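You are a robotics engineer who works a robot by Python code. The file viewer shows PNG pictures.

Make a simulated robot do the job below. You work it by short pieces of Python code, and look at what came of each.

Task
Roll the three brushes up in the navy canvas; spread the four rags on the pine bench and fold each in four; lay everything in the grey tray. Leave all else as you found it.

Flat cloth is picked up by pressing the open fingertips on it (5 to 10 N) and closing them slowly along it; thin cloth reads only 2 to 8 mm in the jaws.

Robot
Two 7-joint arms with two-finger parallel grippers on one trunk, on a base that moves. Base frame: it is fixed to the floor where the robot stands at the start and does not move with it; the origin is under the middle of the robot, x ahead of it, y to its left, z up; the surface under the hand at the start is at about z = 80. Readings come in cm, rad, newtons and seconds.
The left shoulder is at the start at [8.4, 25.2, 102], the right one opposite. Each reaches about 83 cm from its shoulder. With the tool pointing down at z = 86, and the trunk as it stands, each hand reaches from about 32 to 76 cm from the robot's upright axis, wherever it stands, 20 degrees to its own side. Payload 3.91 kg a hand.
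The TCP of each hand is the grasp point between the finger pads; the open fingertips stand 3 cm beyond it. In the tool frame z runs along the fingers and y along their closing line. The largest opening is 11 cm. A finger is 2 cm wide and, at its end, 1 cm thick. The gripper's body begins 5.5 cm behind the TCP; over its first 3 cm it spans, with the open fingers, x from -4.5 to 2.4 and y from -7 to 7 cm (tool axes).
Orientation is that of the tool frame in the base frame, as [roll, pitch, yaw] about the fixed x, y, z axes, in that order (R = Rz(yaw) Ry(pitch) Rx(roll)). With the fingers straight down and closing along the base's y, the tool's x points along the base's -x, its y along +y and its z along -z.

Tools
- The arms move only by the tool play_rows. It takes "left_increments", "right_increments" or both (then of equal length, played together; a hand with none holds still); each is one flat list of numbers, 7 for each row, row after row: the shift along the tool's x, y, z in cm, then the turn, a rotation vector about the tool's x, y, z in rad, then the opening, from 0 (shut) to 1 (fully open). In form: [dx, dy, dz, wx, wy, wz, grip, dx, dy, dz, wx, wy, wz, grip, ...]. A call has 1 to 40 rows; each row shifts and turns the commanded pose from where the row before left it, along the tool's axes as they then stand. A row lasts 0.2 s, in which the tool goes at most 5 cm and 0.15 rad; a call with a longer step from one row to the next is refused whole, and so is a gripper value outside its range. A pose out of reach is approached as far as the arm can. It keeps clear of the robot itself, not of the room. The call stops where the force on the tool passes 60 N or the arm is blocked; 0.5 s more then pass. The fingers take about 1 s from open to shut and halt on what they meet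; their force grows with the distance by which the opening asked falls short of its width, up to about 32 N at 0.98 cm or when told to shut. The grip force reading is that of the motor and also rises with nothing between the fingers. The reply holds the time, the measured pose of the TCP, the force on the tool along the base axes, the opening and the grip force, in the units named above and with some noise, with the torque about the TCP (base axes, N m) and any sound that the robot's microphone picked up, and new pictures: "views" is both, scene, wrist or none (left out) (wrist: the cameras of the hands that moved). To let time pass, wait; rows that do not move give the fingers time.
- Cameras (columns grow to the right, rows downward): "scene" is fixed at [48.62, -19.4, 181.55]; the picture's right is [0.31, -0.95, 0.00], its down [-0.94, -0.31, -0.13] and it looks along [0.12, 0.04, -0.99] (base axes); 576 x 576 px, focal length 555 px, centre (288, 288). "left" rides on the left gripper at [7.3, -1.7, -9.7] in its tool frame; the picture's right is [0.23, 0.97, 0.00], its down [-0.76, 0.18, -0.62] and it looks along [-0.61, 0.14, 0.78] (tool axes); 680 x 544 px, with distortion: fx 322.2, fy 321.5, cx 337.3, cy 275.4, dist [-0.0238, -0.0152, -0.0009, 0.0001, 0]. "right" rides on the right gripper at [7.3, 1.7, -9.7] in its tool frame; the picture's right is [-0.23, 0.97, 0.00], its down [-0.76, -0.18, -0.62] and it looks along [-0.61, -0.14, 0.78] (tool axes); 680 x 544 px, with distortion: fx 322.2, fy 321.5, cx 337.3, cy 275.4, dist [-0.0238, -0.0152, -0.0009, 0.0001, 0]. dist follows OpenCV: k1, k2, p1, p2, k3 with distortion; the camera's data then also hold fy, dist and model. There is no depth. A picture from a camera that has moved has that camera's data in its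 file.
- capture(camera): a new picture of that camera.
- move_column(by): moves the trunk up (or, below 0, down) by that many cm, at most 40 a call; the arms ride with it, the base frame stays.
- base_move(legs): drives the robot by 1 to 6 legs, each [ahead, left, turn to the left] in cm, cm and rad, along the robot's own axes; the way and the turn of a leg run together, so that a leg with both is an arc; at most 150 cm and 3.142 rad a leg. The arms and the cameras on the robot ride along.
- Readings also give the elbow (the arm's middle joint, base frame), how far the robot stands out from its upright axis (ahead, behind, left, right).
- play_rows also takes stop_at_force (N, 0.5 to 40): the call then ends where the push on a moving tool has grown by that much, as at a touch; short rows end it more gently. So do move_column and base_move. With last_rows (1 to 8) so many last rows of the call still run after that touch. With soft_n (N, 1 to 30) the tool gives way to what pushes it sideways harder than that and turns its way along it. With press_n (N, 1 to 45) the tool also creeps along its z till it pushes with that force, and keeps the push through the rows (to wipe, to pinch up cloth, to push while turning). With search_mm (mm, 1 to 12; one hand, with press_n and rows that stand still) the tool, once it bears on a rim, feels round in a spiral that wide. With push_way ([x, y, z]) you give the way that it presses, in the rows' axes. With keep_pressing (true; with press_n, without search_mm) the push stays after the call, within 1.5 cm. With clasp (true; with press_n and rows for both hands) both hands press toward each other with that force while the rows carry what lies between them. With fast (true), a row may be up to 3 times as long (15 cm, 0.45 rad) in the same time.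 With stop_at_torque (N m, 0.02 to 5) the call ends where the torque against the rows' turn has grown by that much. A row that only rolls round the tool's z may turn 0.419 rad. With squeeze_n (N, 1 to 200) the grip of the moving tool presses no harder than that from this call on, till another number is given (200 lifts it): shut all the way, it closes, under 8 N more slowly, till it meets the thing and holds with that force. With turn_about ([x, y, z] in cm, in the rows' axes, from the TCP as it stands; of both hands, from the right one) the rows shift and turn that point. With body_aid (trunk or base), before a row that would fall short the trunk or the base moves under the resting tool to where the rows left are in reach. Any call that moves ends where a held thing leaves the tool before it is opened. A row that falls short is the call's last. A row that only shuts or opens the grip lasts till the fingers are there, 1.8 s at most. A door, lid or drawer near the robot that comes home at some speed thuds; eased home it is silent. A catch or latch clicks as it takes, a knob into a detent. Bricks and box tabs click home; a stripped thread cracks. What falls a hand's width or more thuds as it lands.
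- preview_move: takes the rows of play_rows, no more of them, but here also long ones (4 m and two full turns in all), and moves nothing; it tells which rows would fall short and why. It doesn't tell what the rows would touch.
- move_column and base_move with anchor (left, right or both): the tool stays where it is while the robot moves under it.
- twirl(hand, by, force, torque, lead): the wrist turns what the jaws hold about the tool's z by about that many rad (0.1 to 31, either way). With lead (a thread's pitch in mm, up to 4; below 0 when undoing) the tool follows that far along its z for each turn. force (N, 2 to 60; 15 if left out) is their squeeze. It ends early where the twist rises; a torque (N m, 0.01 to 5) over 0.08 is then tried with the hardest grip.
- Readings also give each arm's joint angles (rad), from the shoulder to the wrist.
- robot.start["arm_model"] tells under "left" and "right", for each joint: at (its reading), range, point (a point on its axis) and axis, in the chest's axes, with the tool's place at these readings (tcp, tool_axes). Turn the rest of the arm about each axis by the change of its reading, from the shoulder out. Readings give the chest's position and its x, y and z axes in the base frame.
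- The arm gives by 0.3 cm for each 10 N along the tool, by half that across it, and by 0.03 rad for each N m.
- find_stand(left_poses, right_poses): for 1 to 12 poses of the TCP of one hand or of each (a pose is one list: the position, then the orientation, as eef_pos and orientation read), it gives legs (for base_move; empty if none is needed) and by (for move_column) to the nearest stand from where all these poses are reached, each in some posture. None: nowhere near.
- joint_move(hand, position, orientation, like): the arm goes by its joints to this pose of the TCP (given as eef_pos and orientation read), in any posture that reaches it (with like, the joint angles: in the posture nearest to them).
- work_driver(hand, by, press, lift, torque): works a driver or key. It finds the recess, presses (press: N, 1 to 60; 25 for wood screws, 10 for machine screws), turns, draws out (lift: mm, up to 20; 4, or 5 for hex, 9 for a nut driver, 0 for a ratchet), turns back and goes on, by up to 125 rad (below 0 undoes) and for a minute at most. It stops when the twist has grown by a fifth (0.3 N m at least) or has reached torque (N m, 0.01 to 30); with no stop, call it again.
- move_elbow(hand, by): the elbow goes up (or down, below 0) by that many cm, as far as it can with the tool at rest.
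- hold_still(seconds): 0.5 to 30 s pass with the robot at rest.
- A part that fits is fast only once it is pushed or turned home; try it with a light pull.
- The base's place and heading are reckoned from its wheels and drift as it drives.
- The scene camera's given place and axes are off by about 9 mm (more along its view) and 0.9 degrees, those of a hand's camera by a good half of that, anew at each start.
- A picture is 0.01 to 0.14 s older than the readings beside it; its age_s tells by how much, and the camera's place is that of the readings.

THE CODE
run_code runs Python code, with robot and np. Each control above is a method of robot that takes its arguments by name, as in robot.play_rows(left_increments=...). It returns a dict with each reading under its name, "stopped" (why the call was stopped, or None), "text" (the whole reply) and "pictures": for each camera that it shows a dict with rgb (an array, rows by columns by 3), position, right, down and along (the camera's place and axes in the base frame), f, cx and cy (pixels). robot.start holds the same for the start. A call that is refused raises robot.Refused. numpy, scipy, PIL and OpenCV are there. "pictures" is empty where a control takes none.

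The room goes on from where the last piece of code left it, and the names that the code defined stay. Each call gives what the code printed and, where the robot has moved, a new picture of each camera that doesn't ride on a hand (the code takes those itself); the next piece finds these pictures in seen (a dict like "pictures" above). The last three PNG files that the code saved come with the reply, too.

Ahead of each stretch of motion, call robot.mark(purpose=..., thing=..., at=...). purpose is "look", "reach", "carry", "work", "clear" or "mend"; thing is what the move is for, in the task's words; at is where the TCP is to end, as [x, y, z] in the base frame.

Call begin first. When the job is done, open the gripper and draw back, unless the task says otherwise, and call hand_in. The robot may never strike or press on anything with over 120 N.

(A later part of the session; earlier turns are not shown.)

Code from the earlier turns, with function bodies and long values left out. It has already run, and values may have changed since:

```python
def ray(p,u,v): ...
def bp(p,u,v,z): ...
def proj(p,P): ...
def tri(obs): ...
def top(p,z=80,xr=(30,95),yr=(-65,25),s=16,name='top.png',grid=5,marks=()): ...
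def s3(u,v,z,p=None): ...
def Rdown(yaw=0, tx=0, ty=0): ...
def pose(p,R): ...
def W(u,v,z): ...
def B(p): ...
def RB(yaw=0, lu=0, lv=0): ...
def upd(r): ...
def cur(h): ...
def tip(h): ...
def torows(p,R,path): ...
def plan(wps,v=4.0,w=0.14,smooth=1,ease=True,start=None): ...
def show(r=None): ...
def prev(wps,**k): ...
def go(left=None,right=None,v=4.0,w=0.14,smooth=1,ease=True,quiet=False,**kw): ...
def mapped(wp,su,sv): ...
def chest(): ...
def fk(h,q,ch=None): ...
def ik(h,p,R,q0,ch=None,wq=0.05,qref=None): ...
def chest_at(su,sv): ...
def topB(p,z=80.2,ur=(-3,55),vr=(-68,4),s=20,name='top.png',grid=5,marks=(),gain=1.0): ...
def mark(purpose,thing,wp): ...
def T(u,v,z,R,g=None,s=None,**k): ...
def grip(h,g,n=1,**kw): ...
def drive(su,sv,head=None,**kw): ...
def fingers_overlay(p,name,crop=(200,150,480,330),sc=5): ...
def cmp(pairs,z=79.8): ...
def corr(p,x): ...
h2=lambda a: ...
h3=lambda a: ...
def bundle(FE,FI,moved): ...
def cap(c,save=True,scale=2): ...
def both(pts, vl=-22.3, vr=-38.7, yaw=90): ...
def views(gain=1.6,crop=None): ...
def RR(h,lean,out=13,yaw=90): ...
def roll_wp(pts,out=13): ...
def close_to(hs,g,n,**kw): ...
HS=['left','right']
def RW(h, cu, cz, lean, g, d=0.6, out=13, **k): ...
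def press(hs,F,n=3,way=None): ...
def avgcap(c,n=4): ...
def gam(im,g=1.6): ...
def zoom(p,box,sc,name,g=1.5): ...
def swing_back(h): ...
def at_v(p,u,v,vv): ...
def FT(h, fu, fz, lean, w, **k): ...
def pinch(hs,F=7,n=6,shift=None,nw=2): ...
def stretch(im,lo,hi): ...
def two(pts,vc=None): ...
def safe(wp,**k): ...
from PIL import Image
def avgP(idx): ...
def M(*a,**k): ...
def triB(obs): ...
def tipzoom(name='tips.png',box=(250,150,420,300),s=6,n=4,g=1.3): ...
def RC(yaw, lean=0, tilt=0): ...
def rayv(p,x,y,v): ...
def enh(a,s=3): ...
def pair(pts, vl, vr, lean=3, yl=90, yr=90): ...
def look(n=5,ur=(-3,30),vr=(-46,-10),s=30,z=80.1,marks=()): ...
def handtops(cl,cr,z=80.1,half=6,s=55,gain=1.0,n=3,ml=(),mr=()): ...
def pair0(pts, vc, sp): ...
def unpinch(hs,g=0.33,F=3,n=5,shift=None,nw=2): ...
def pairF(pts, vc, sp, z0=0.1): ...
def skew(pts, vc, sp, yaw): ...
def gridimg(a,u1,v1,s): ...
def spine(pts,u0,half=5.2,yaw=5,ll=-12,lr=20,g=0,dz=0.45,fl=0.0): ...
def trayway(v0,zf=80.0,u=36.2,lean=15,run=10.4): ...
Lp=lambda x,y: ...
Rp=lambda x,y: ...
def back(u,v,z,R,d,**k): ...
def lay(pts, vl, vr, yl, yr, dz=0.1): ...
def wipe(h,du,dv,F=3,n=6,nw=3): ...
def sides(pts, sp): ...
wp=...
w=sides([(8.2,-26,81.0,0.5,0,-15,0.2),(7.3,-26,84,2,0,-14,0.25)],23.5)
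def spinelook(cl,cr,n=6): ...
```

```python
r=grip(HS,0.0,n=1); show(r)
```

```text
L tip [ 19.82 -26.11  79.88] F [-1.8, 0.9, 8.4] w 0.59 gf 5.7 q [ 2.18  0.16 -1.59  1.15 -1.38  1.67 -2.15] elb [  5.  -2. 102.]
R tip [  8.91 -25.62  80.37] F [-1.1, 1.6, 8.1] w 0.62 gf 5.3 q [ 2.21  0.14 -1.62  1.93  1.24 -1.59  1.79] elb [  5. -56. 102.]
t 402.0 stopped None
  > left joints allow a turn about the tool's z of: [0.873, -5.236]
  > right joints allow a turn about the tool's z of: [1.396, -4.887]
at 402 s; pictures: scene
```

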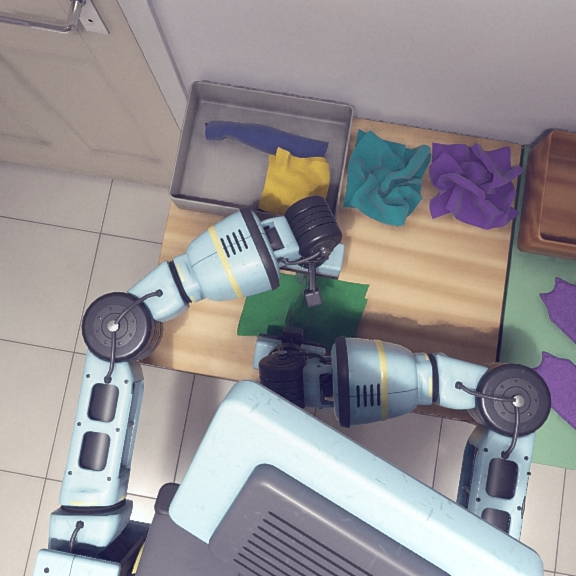

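```python
r=grip(HS,0.0,n=2,squeeze_n=25); show(r)
```

```text
L tip [ 19.8  -26.08  79.87] F [-0.6, 1.0, 7.9] w 0.34 gf 24.4 q [ 2.18  0.16 -1.59  1.15 -1.38  1.67 -2.15] elb [  5.  -2. 102.]
R tip [  8.91 -25.62  80.38] F [0.4, 1.4, 8.1] w 0.2 gf 17.5 q [ 2.21  0.14 -1.62  1.93  1.24 -1.6   1.8 ] elb [  5. -56. 102.]
t 402.5 stopped None
  > left joints allow a turn about the tool's z of: [0.873, -5.236]
  > right joints allow a turn about the tool's z of: [1.396, -4.887]
at 403 s; pictures: scene
```

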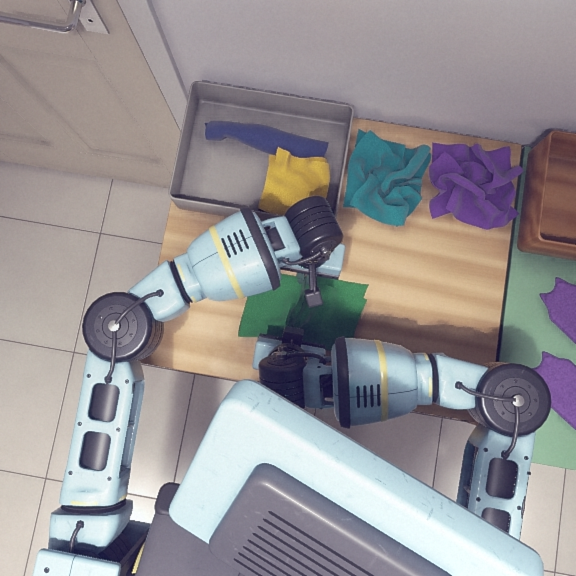

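```python
wp=spine([(-25.3,87,2,-5),(-22,92.8,2,-17)],14.1,half=5.45,yaw=-1)
mark('work','green rag',T(19.3,-36,81.6,RC(0,-12)))
safe(wp)
views();
```

```text
L tip [ 19.49 -22.13  92.39] F [-0.6, 0.2, 0.1] w 0.33 gf 24.2 q [ 2.42  0.24 -1.57  1.18 -1.21  1.83 -2.17] elb [  4.   1. 109.]
R tip [  8.74 -21.94  92.87] F [0.0, 0.1, -0.1] w 0.18 gf 32.4 q [ 2.31  0.18 -1.34  1.93  1.38 -1.57  1.82] elb [  5. -58. 106.]
t 404.9 stopped None
  > left joints allow a turn about the tool's z of: [0.873, -5.585]
  > right joints allow a turn about the tool's z of: [1.222, -4.712]
at 405 s; pictures: scene, hands.png
```

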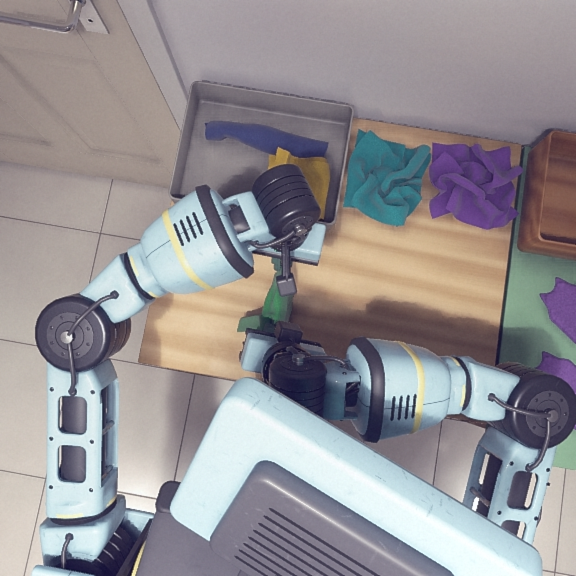

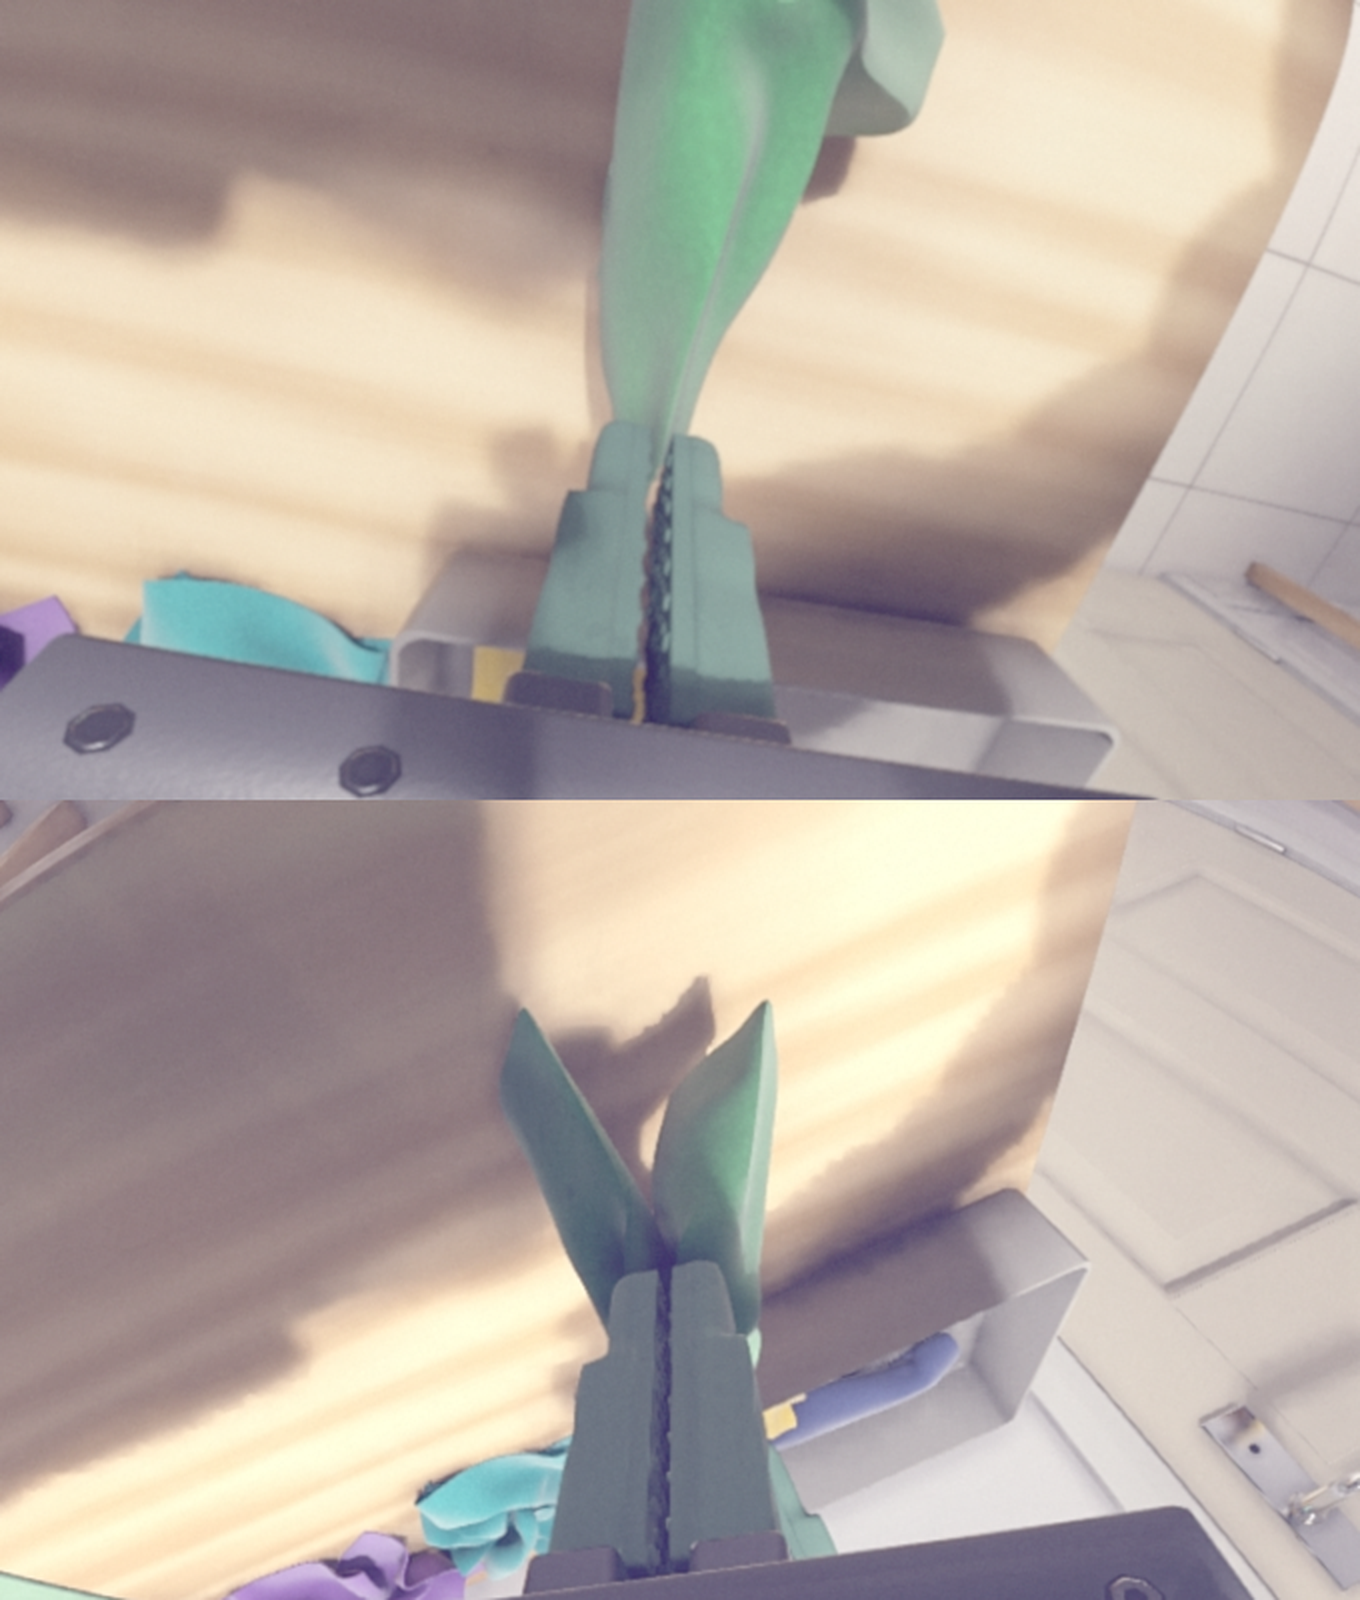

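```python
t=-28
wp=spine([(-23,90.3,1.5,t),(-27.5,88.8,2,t),(-32,86,2,t),(-35,83,1.5,t),(-36.3,81.6,1,t)],13.8,half=5.45,yaw=-1)
mark('work','green rag',wp)
safe(wp)
views()
```

```text
Traceback (most recent call last):
  File "code134", line 3, in <module>
    mark('work','green rag',wp)
    ~~~~^^^^^^^^^^^^^^^^^^^^^^^
  File "code6", line 23, in mark
    def mark(purpose,thing,wp): robot.mark(purpose=purpose,thing=thing,at=[float(a) for a in (wp['p'] if isinstance(wp,dict) else wp)])
                                                                                              ~~^^^^^
KeyError: 'p'
at 405 s; pictures: none, as the robot has not moved
```

```python
t=-28
wp=spine([(-23,90.3,1.5,t),(-27.5,88.8,2,t),(-32,86,2,t),(-35,83,1.5,t),(-36.3,81.6,1,t)],13.8,half=5.45,yaw=-1)
mark('work','green rag',wp['left'][-1])
safe(wp)
views(); look(ur=(0,28),vr=(-44,-14))
```

```text
L tip [ 19.31 -36.37  81.55] F [-1.9, -0.1, -0.3] w 0.33 gf 24.3 q [ 2.24 -0.16 -1.63  0.82 -1.31  1.67 -2.17] elb [  4. -13. 103.]
R tip [  8.35 -36.21  81.97] F [1.3, 0.1, 0.1] w 0.19 gf 32.1 q [ 1.97  0.79 -1.4   2.36  1.11 -1.23  1.71] elb [ -3. -76.  97.]
t 408.5 stopped None
  > left joints allow a turn about the tool's z of: [0.698, -4.189]
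  > right joints allow a turn about the tool's z of: [1.745, -5.236]
at 408 s; pictures: scene, hands.png, top.png
```

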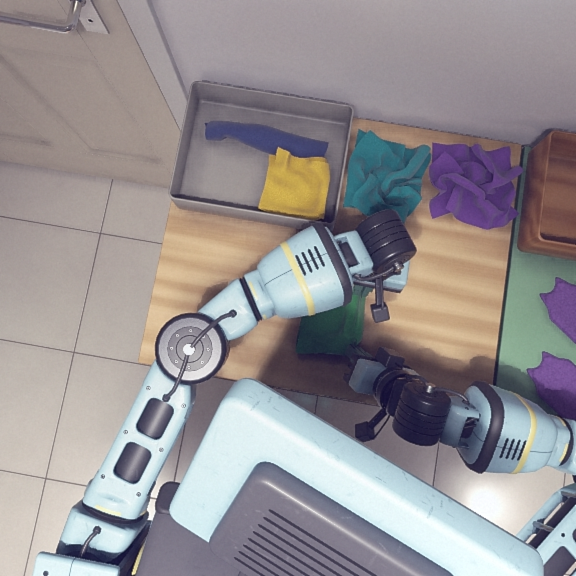

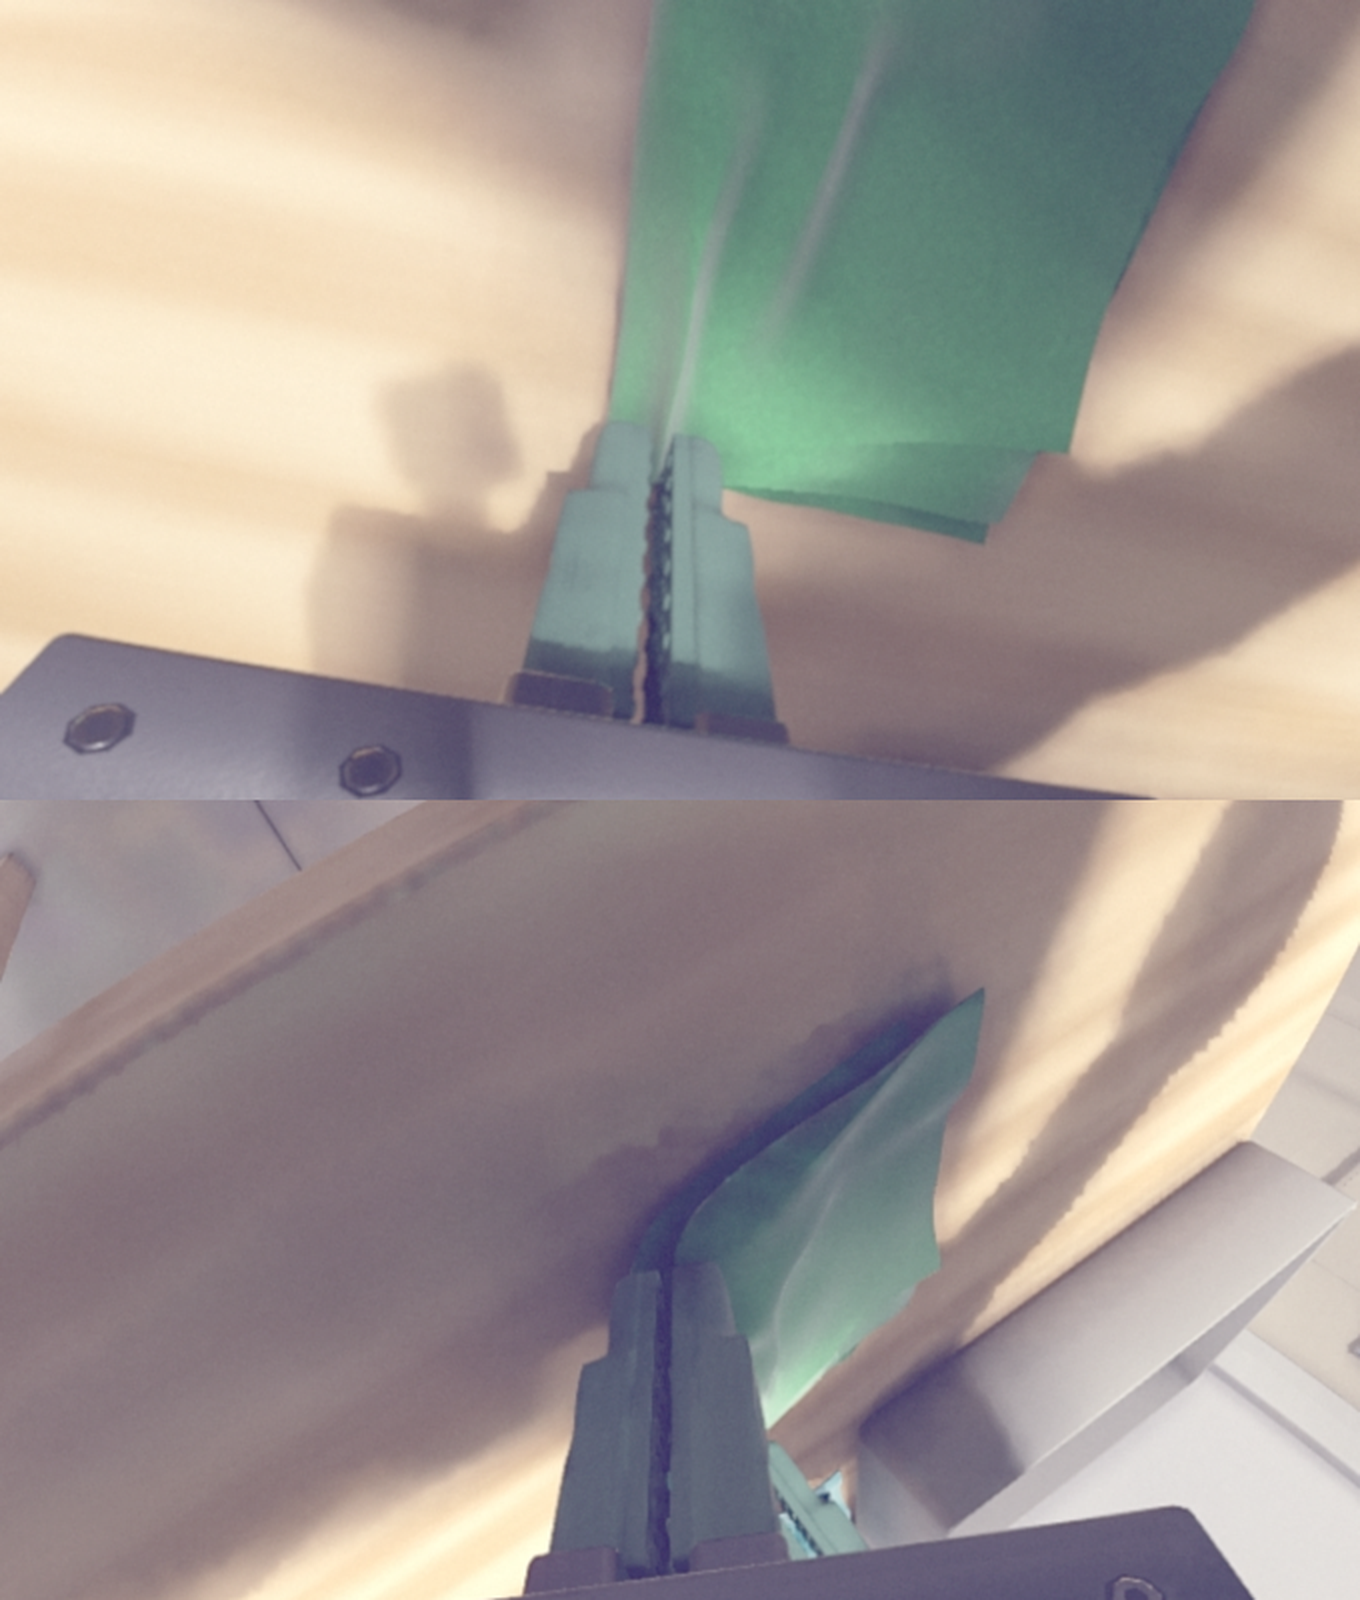

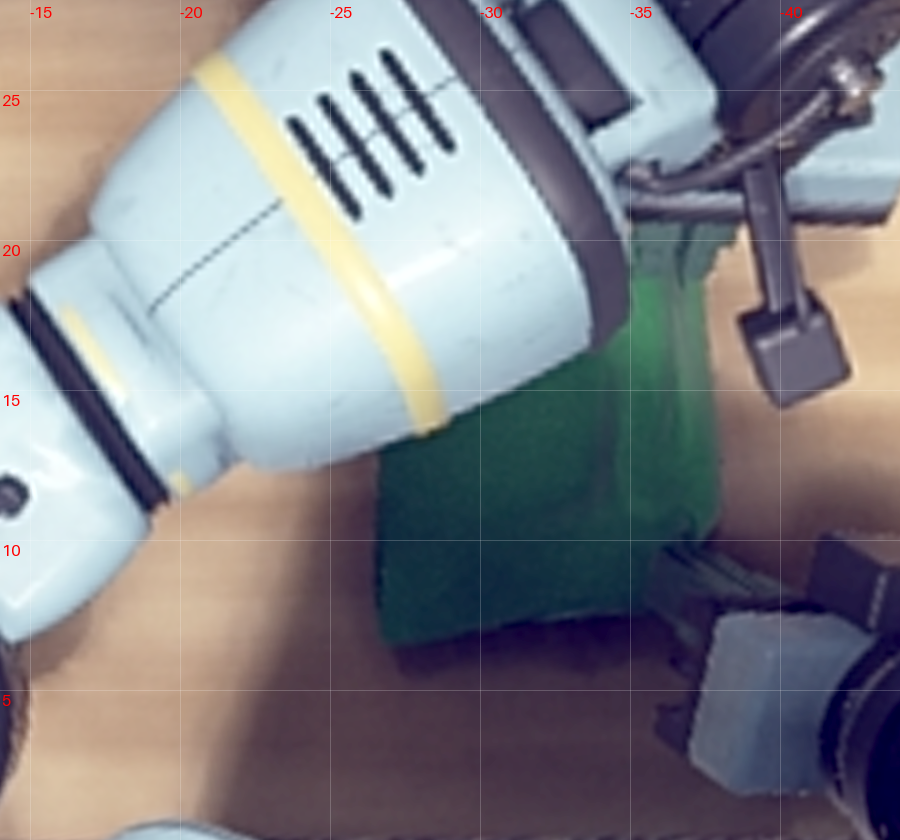

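```python
w=spine([(-36.5,81.7,0.5,t,0.2),(-37.3,84.3,2,t,0.25)],13.8,half=5.45,yaw=-1)
for h in HS: w[h][0]['n']=3
w['left']+=[T(17.5,-36.3,86,RC(4,-7),g=.33),T(13.8,-36,85.5,RC(3),g=.36)]
w['right']+=[T(9,-48,89,RB(0,-10,-15)),T(11,-56,91,RC(0))]
mark('clear','green rag',w['left'][-1])
safe(w)
pl,pr=views()
handtops((13.5,-33),None,z=80.8,half=9,s=55,gain=1.3)
look(ur=(0,28),vr=(-44,-14))
```

```text
L tip [ 13.86 -36.03  85.5 ] F [-0.3, 0.2, 0.0] w 3.97 gf 0.0 q [ 2.37  0.02 -1.64  1.39 -1.36  1.54 -1.73] elb [  5.  -7. 108.]
R tip [ 11.09 -55.98  90.94] F [-0.1, -0.1, -0.5] w 2.75 gf 0.0 q [ 2.29  0.95 -1.36  1.96  1.75 -1.83  1.04] elb [ -6. -80. 105.]
t 411.5 stopped None
  > left joints allow a turn about the tool's z of: [1.222, -5.061]
  > right joints allow a turn about the tool's z of: [1.92, -4.014]
at 411 s; pictures: scene, hands.png, ht.png, top.png
```

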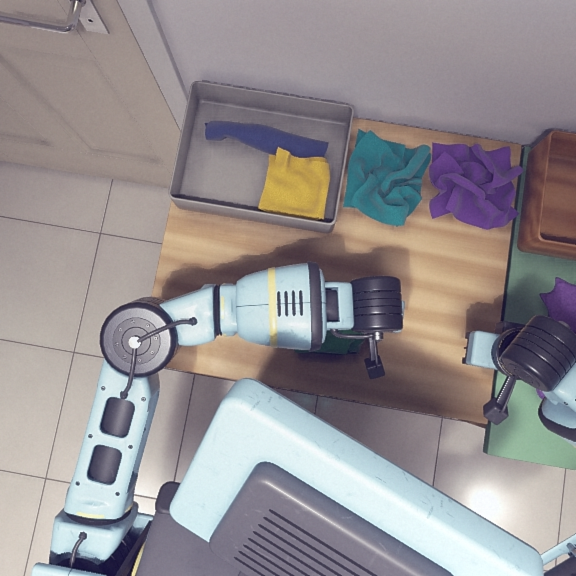

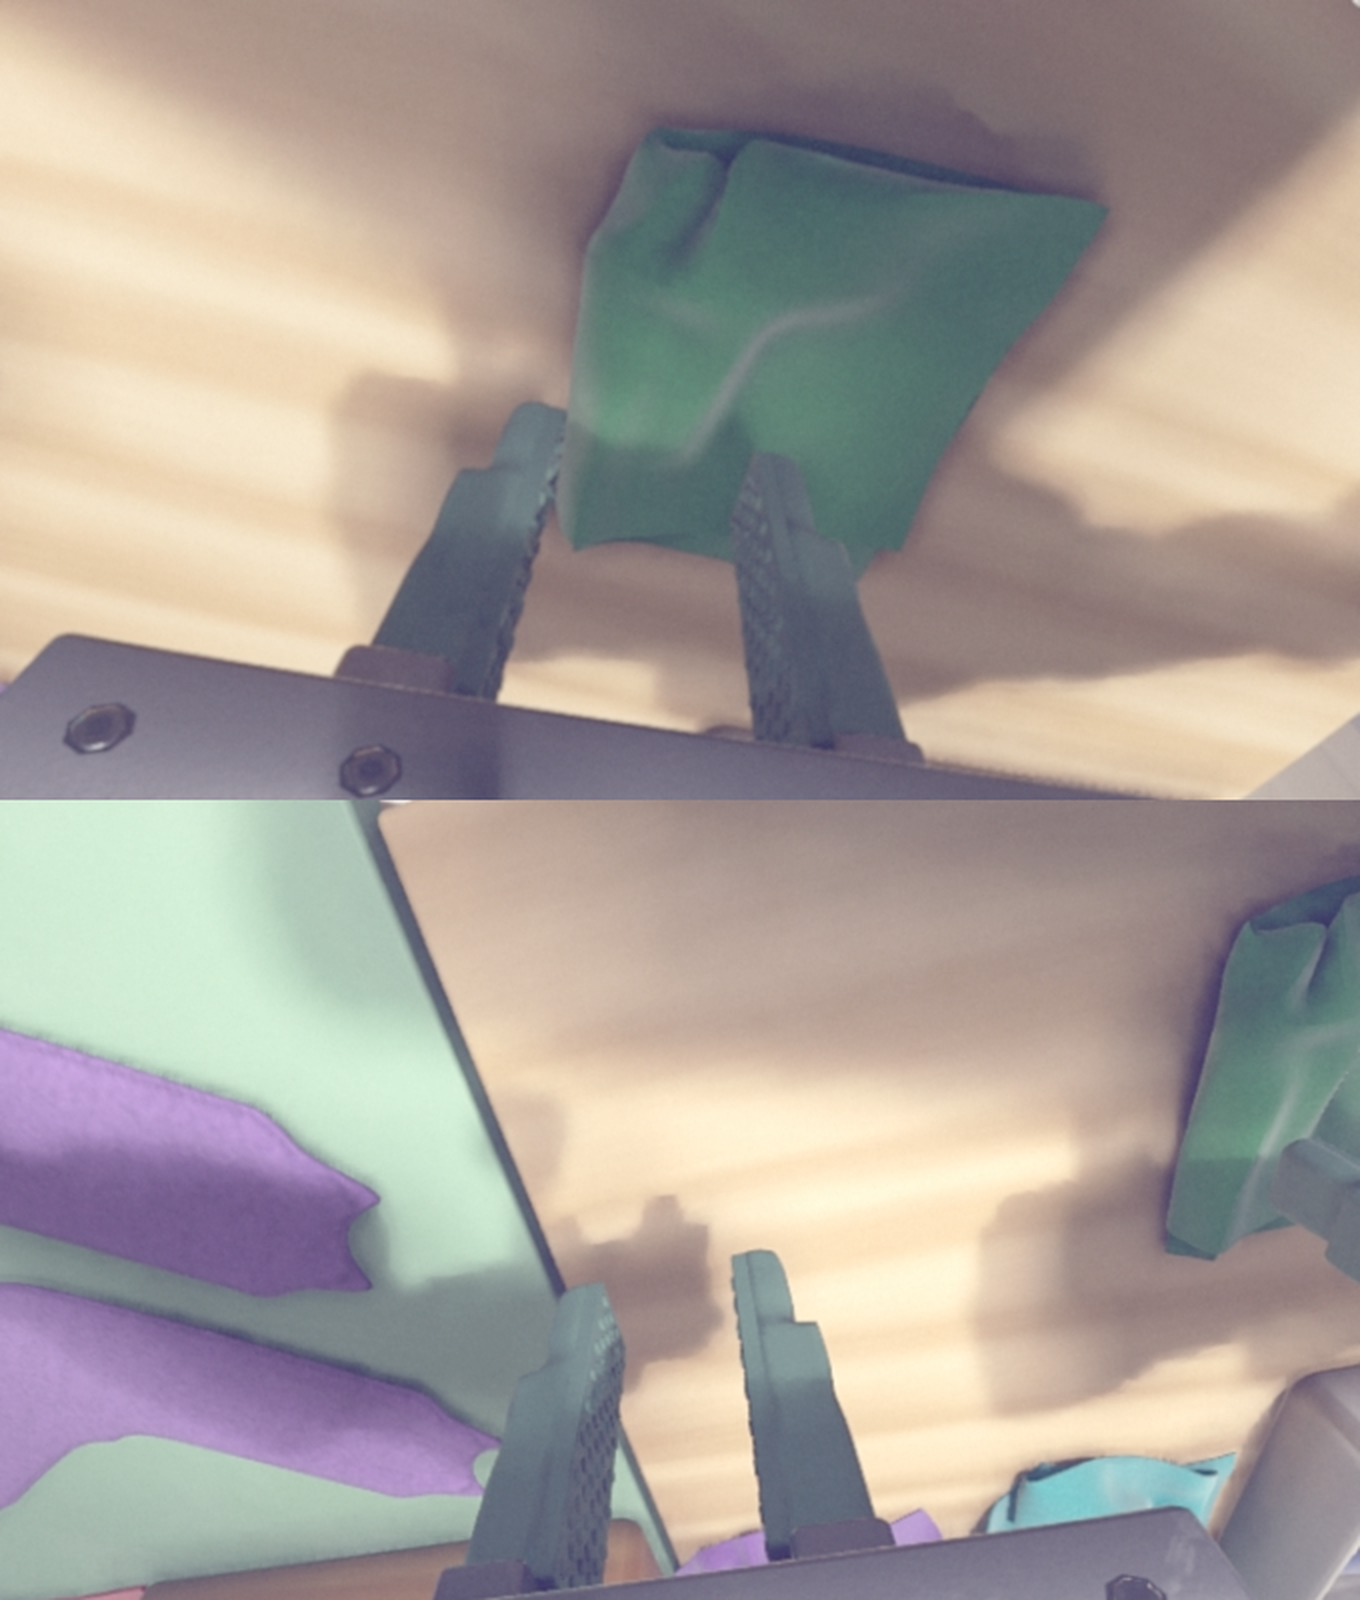

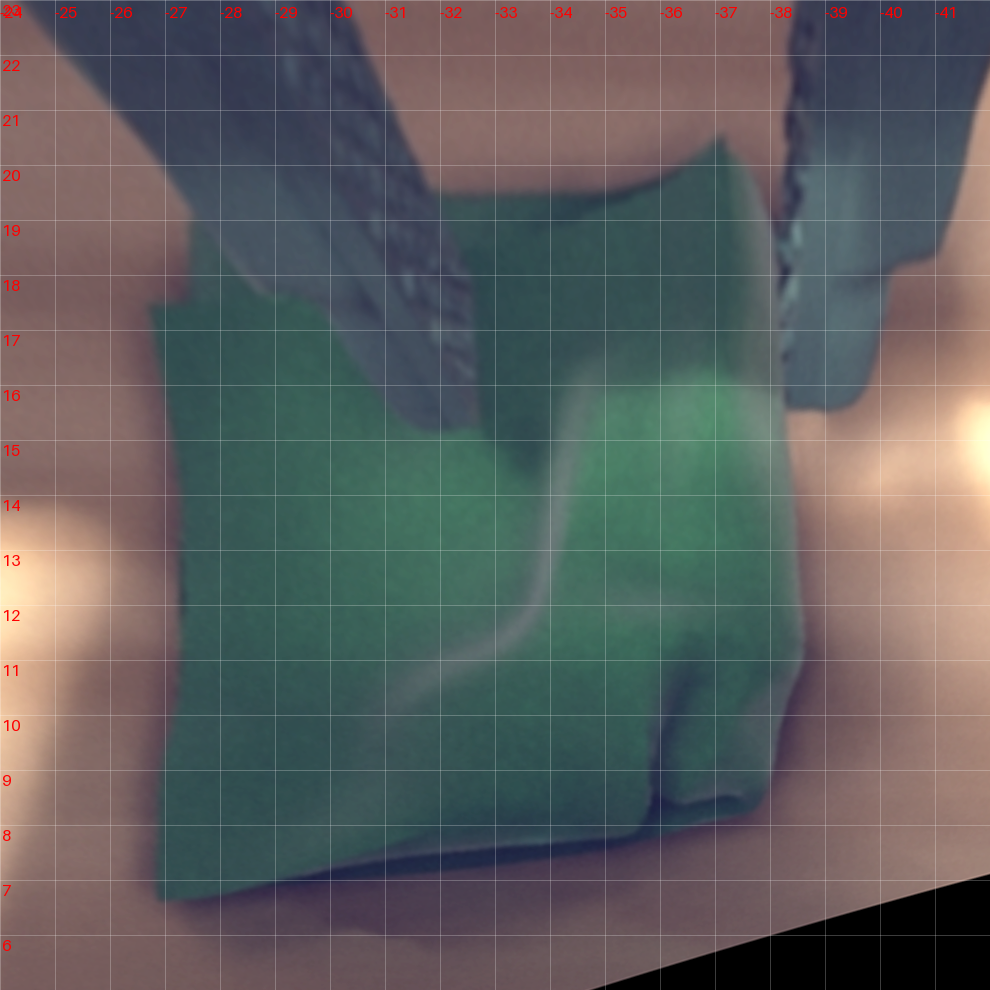

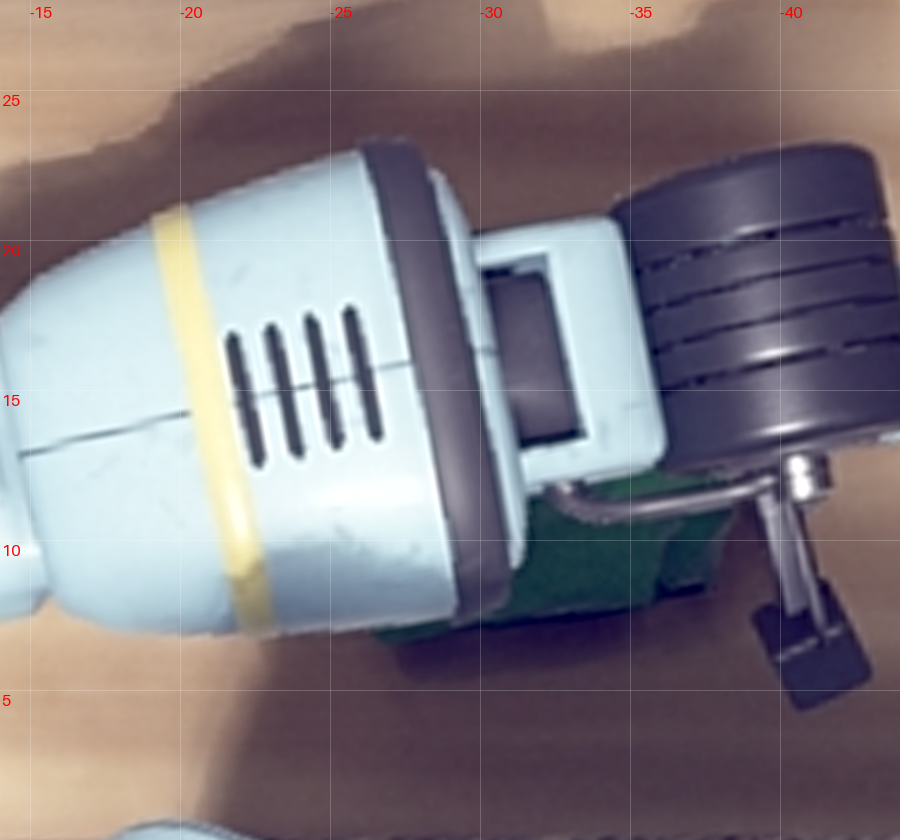

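```python
wp={'left':[T(13.6,-36.9,83.2,RC(3,4),g=.34,s=2),T(13.5,-37.05,81.0,RC(3,6),g=.34,s=1.2)]}
mark('reach','green rag',wp['left'][-1])
safe(wp,stop_at_force=6)
pinch(['left'],F=5,n=7,nw=2,shift={'left':(-0.08,1.6)})
pl,pr=views()
```

```text
L tip [ 13.56 -37.06  81.04] F [-0.6, 0.2, 0.1] w 3.67 gf 0.0 q [ 2.34  0.   -1.72  1.48 -1.51  1.44 -1.62] elb [  5.  -7. 106.]
R tip [ 11.1  -56.    90.97] F [-0.1, 0.1, -0.4] w 2.75 gf 0.1 q [ 2.29  0.95 -1.36  1.96  1.75 -1.82  1.04] elb [ -6. -80. 105.]
t 413.8 stopped None
  > left joints allow a turn about the tool's z of: [1.396, -4.712]
L tip [ 13.55 -35.52  80.24] F [-0.2, -1.4, 4.2] w 0.82 gf 10.0 q [ 2.33  0.05 -1.73  1.54 -1.53  1.42 -1.61] elb [  5.  -5. 106.]
R tip [ 11.07 -56.01  90.97] F [-0.1, 0.1, -0.3] w 2.75 gf 0.1 q [ 2.29  0.95 -1.36  1.96  1.75 -1.82  1.04] elb [ -6. -80. 105.]
t 416.0 stopped None
  > left joints allow a turn about the tool's z of: [1.396, -4.538]
at 416 s; pictures: scene, hands.png
```

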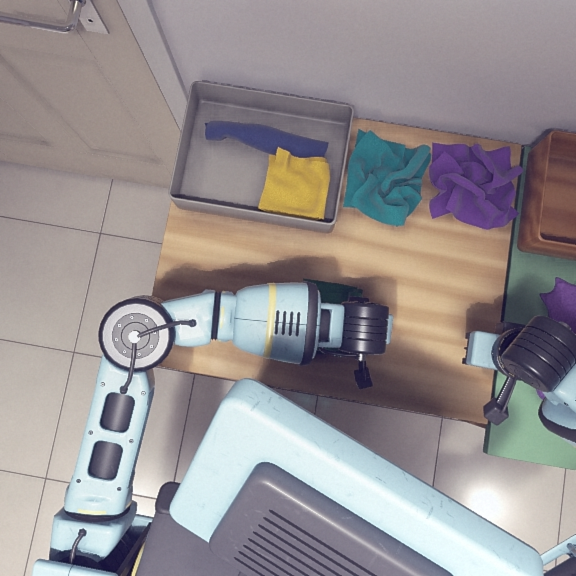

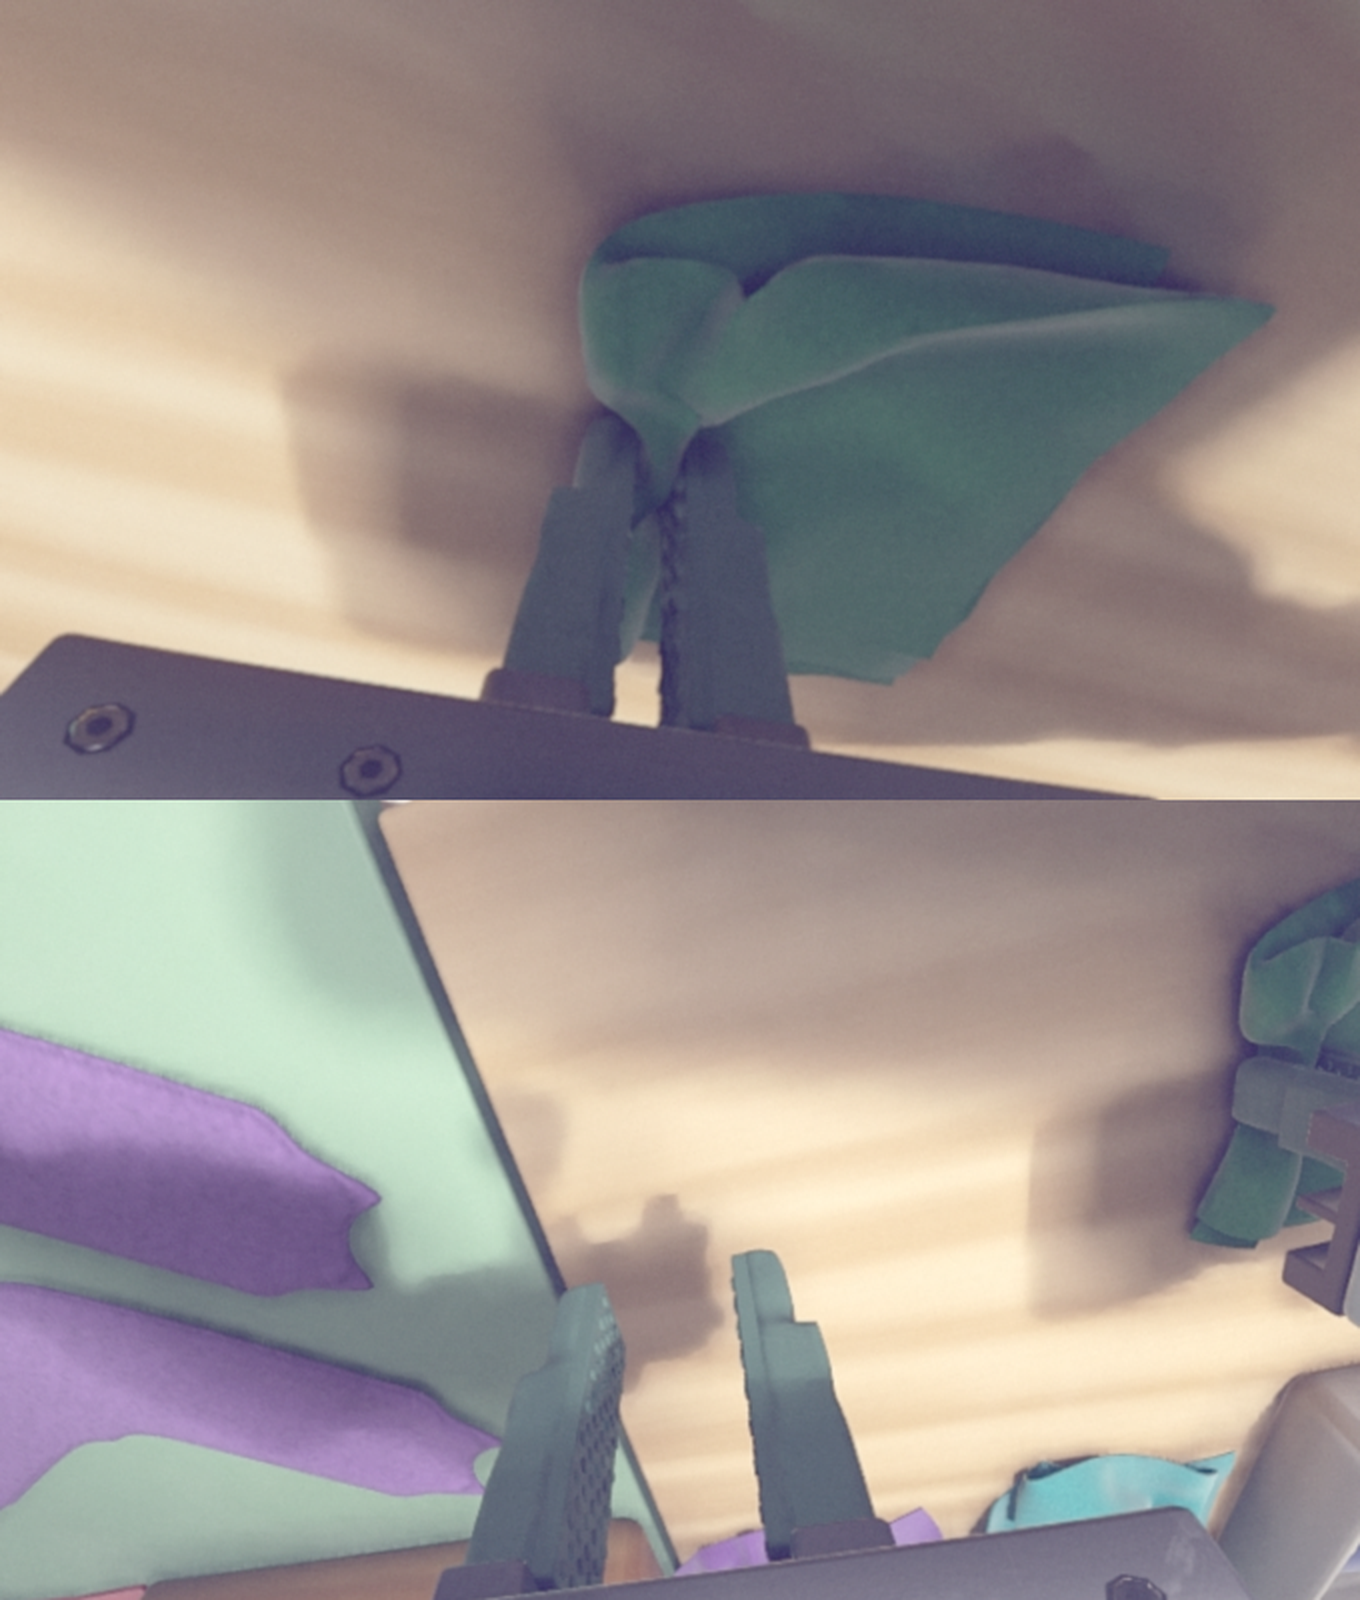

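```python
wp={'left':[T(13.6,-33.5,86,RC(2,6),g=0,s=2),T(15,-28.5,94,RC(1,7),g=0,s=3)]}
mark('carry','green rag',wp['left'][-1])
r=grip('left',0.0,n=2,squeeze_n=25); show(r)
safe(wp)
pl,pr=views()
look(ur=(26,54),vr=(-32,4),s=28)
```

```text
L tip [ 13.5  -35.53  80.24] F [-0.2, -1.1, 4.2] w 0.39 gf 32.2 q [ 2.33  0.05 -1.73  1.54 -1.53  1.42 -1.61] elb [  5.  -6. 106.]
R tip [ 11.08 -56.02  90.98] F [0.0, 0.1, -0.5] w 2.75 gf 0.0 q [ 2.29  0.95 -1.36  1.96  1.75 -1.82  1.04] elb [ -6. -80. 105.]
t 416.7 stopped None
  > left joints allow a turn about the tool's z of: [1.396, -4.538]
L tip [ 15.06 -28.41  93.82] F [-0.4, 0.1, -0.2] w 0.39 gf 32.5 q [ 2.52  0.24 -1.58  1.58 -1.35  1.61 -1.78] elb [  3.   1. 113.]
R tip [ 11.1  -56.02  90.96] F [0.0, 0.2, -0.3] w 2.75 gf 0.1 q [ 2.29  0.95 -1.36  1.96  1.75 -1.83  1.04] elb [ -6. -80. 105.]
t 419.3 stopped None
  > left joints allow a turn about the tool's z of: [1.222, -4.887]
at 421 s; pictures: scene, hands.png, top.png
```

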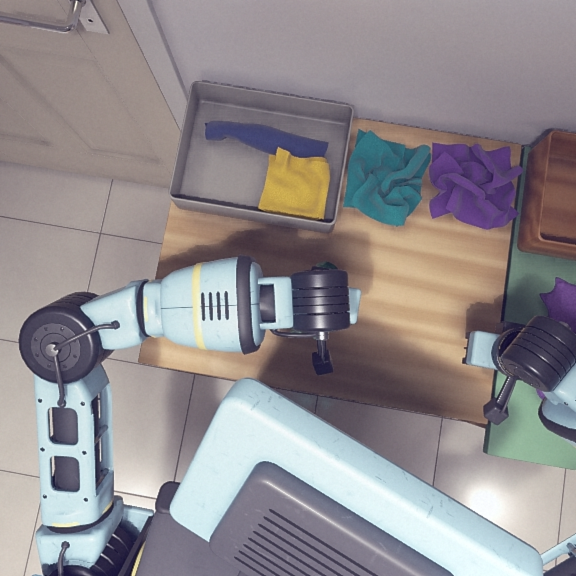

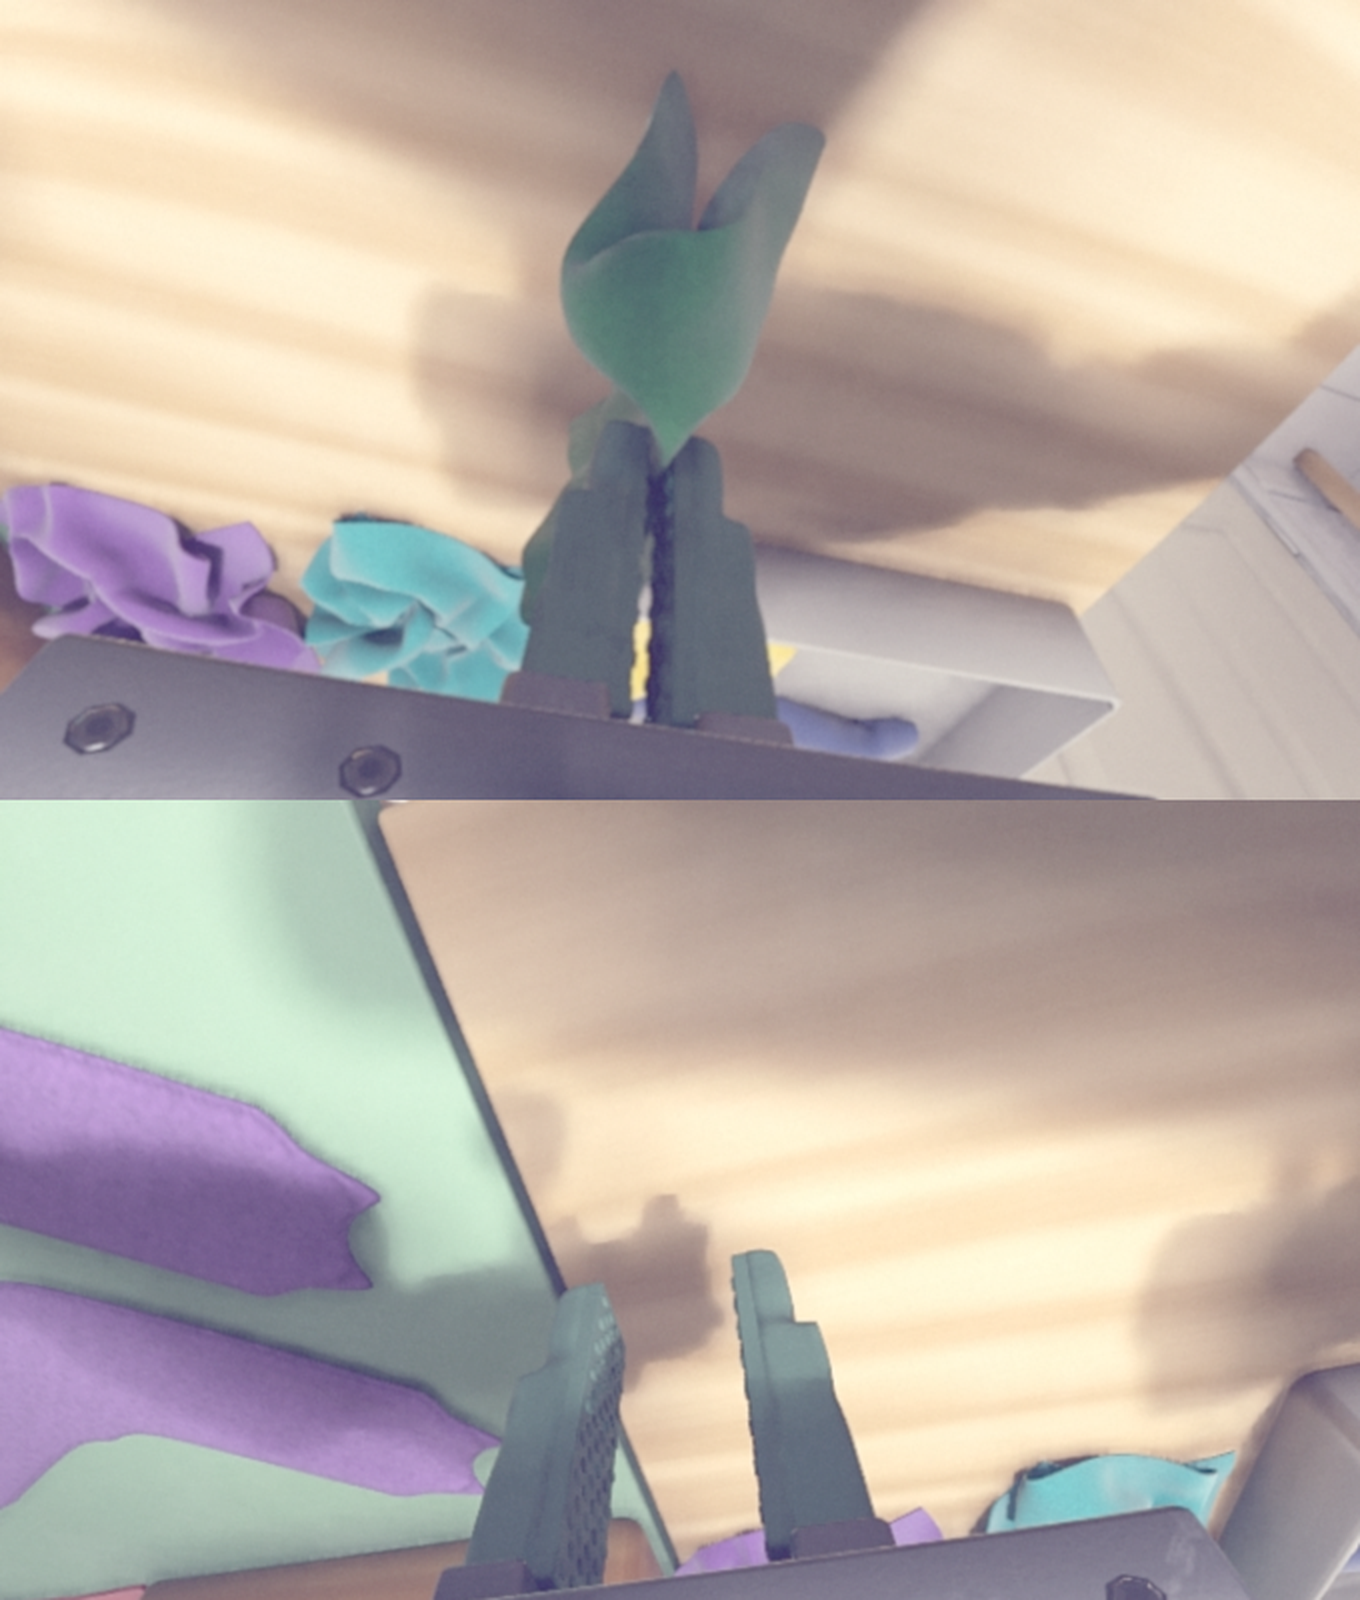

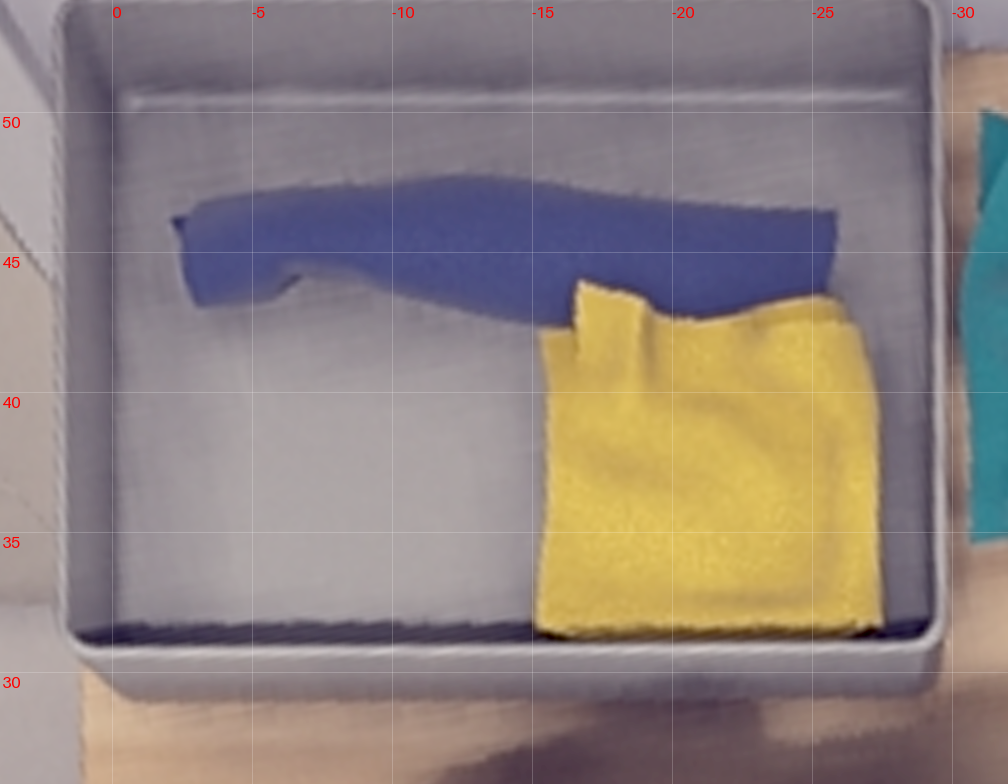

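```python
for z in (82.5,83.5,84.5):
    print(z,B(bp(pl,410,65,z)),B(bp(pl,337,36,z)),B(bp(pl,263,305,z)))
v0=-3.2
Rr=lambda t:RB(0,-15,t)
wp={'left':[T(23,-12,98.5,RB(0,-11,0),g=0,s=3.5),T(33.5,-5.2,98.5,Rr(0),g=0,s=3),T(36.3,-4.6,95.5,Rr(0),g=0,s=2),T(36.3,-3.0,92.8,Rr(0),g=0,s=1.8)]}
print(prev(wp))
```

```text
82.5 [ 10.01 -25.04  82.5 ] [  9.71 -29.64  82.5 ] [ 35.33 -31.67  82.5 ]
83.5 [  9.86 -25.25  83.5 ] [  9.56 -29.64  83.5 ] [ 34.05 -31.58  83.5 ]
84.5 [  9.7  -25.46  84.5 ] [  9.42 -29.64  84.5 ] [ 32.77 -31.49  84.5 ]
every row is in reach
at 421 s; pictures: scene
```

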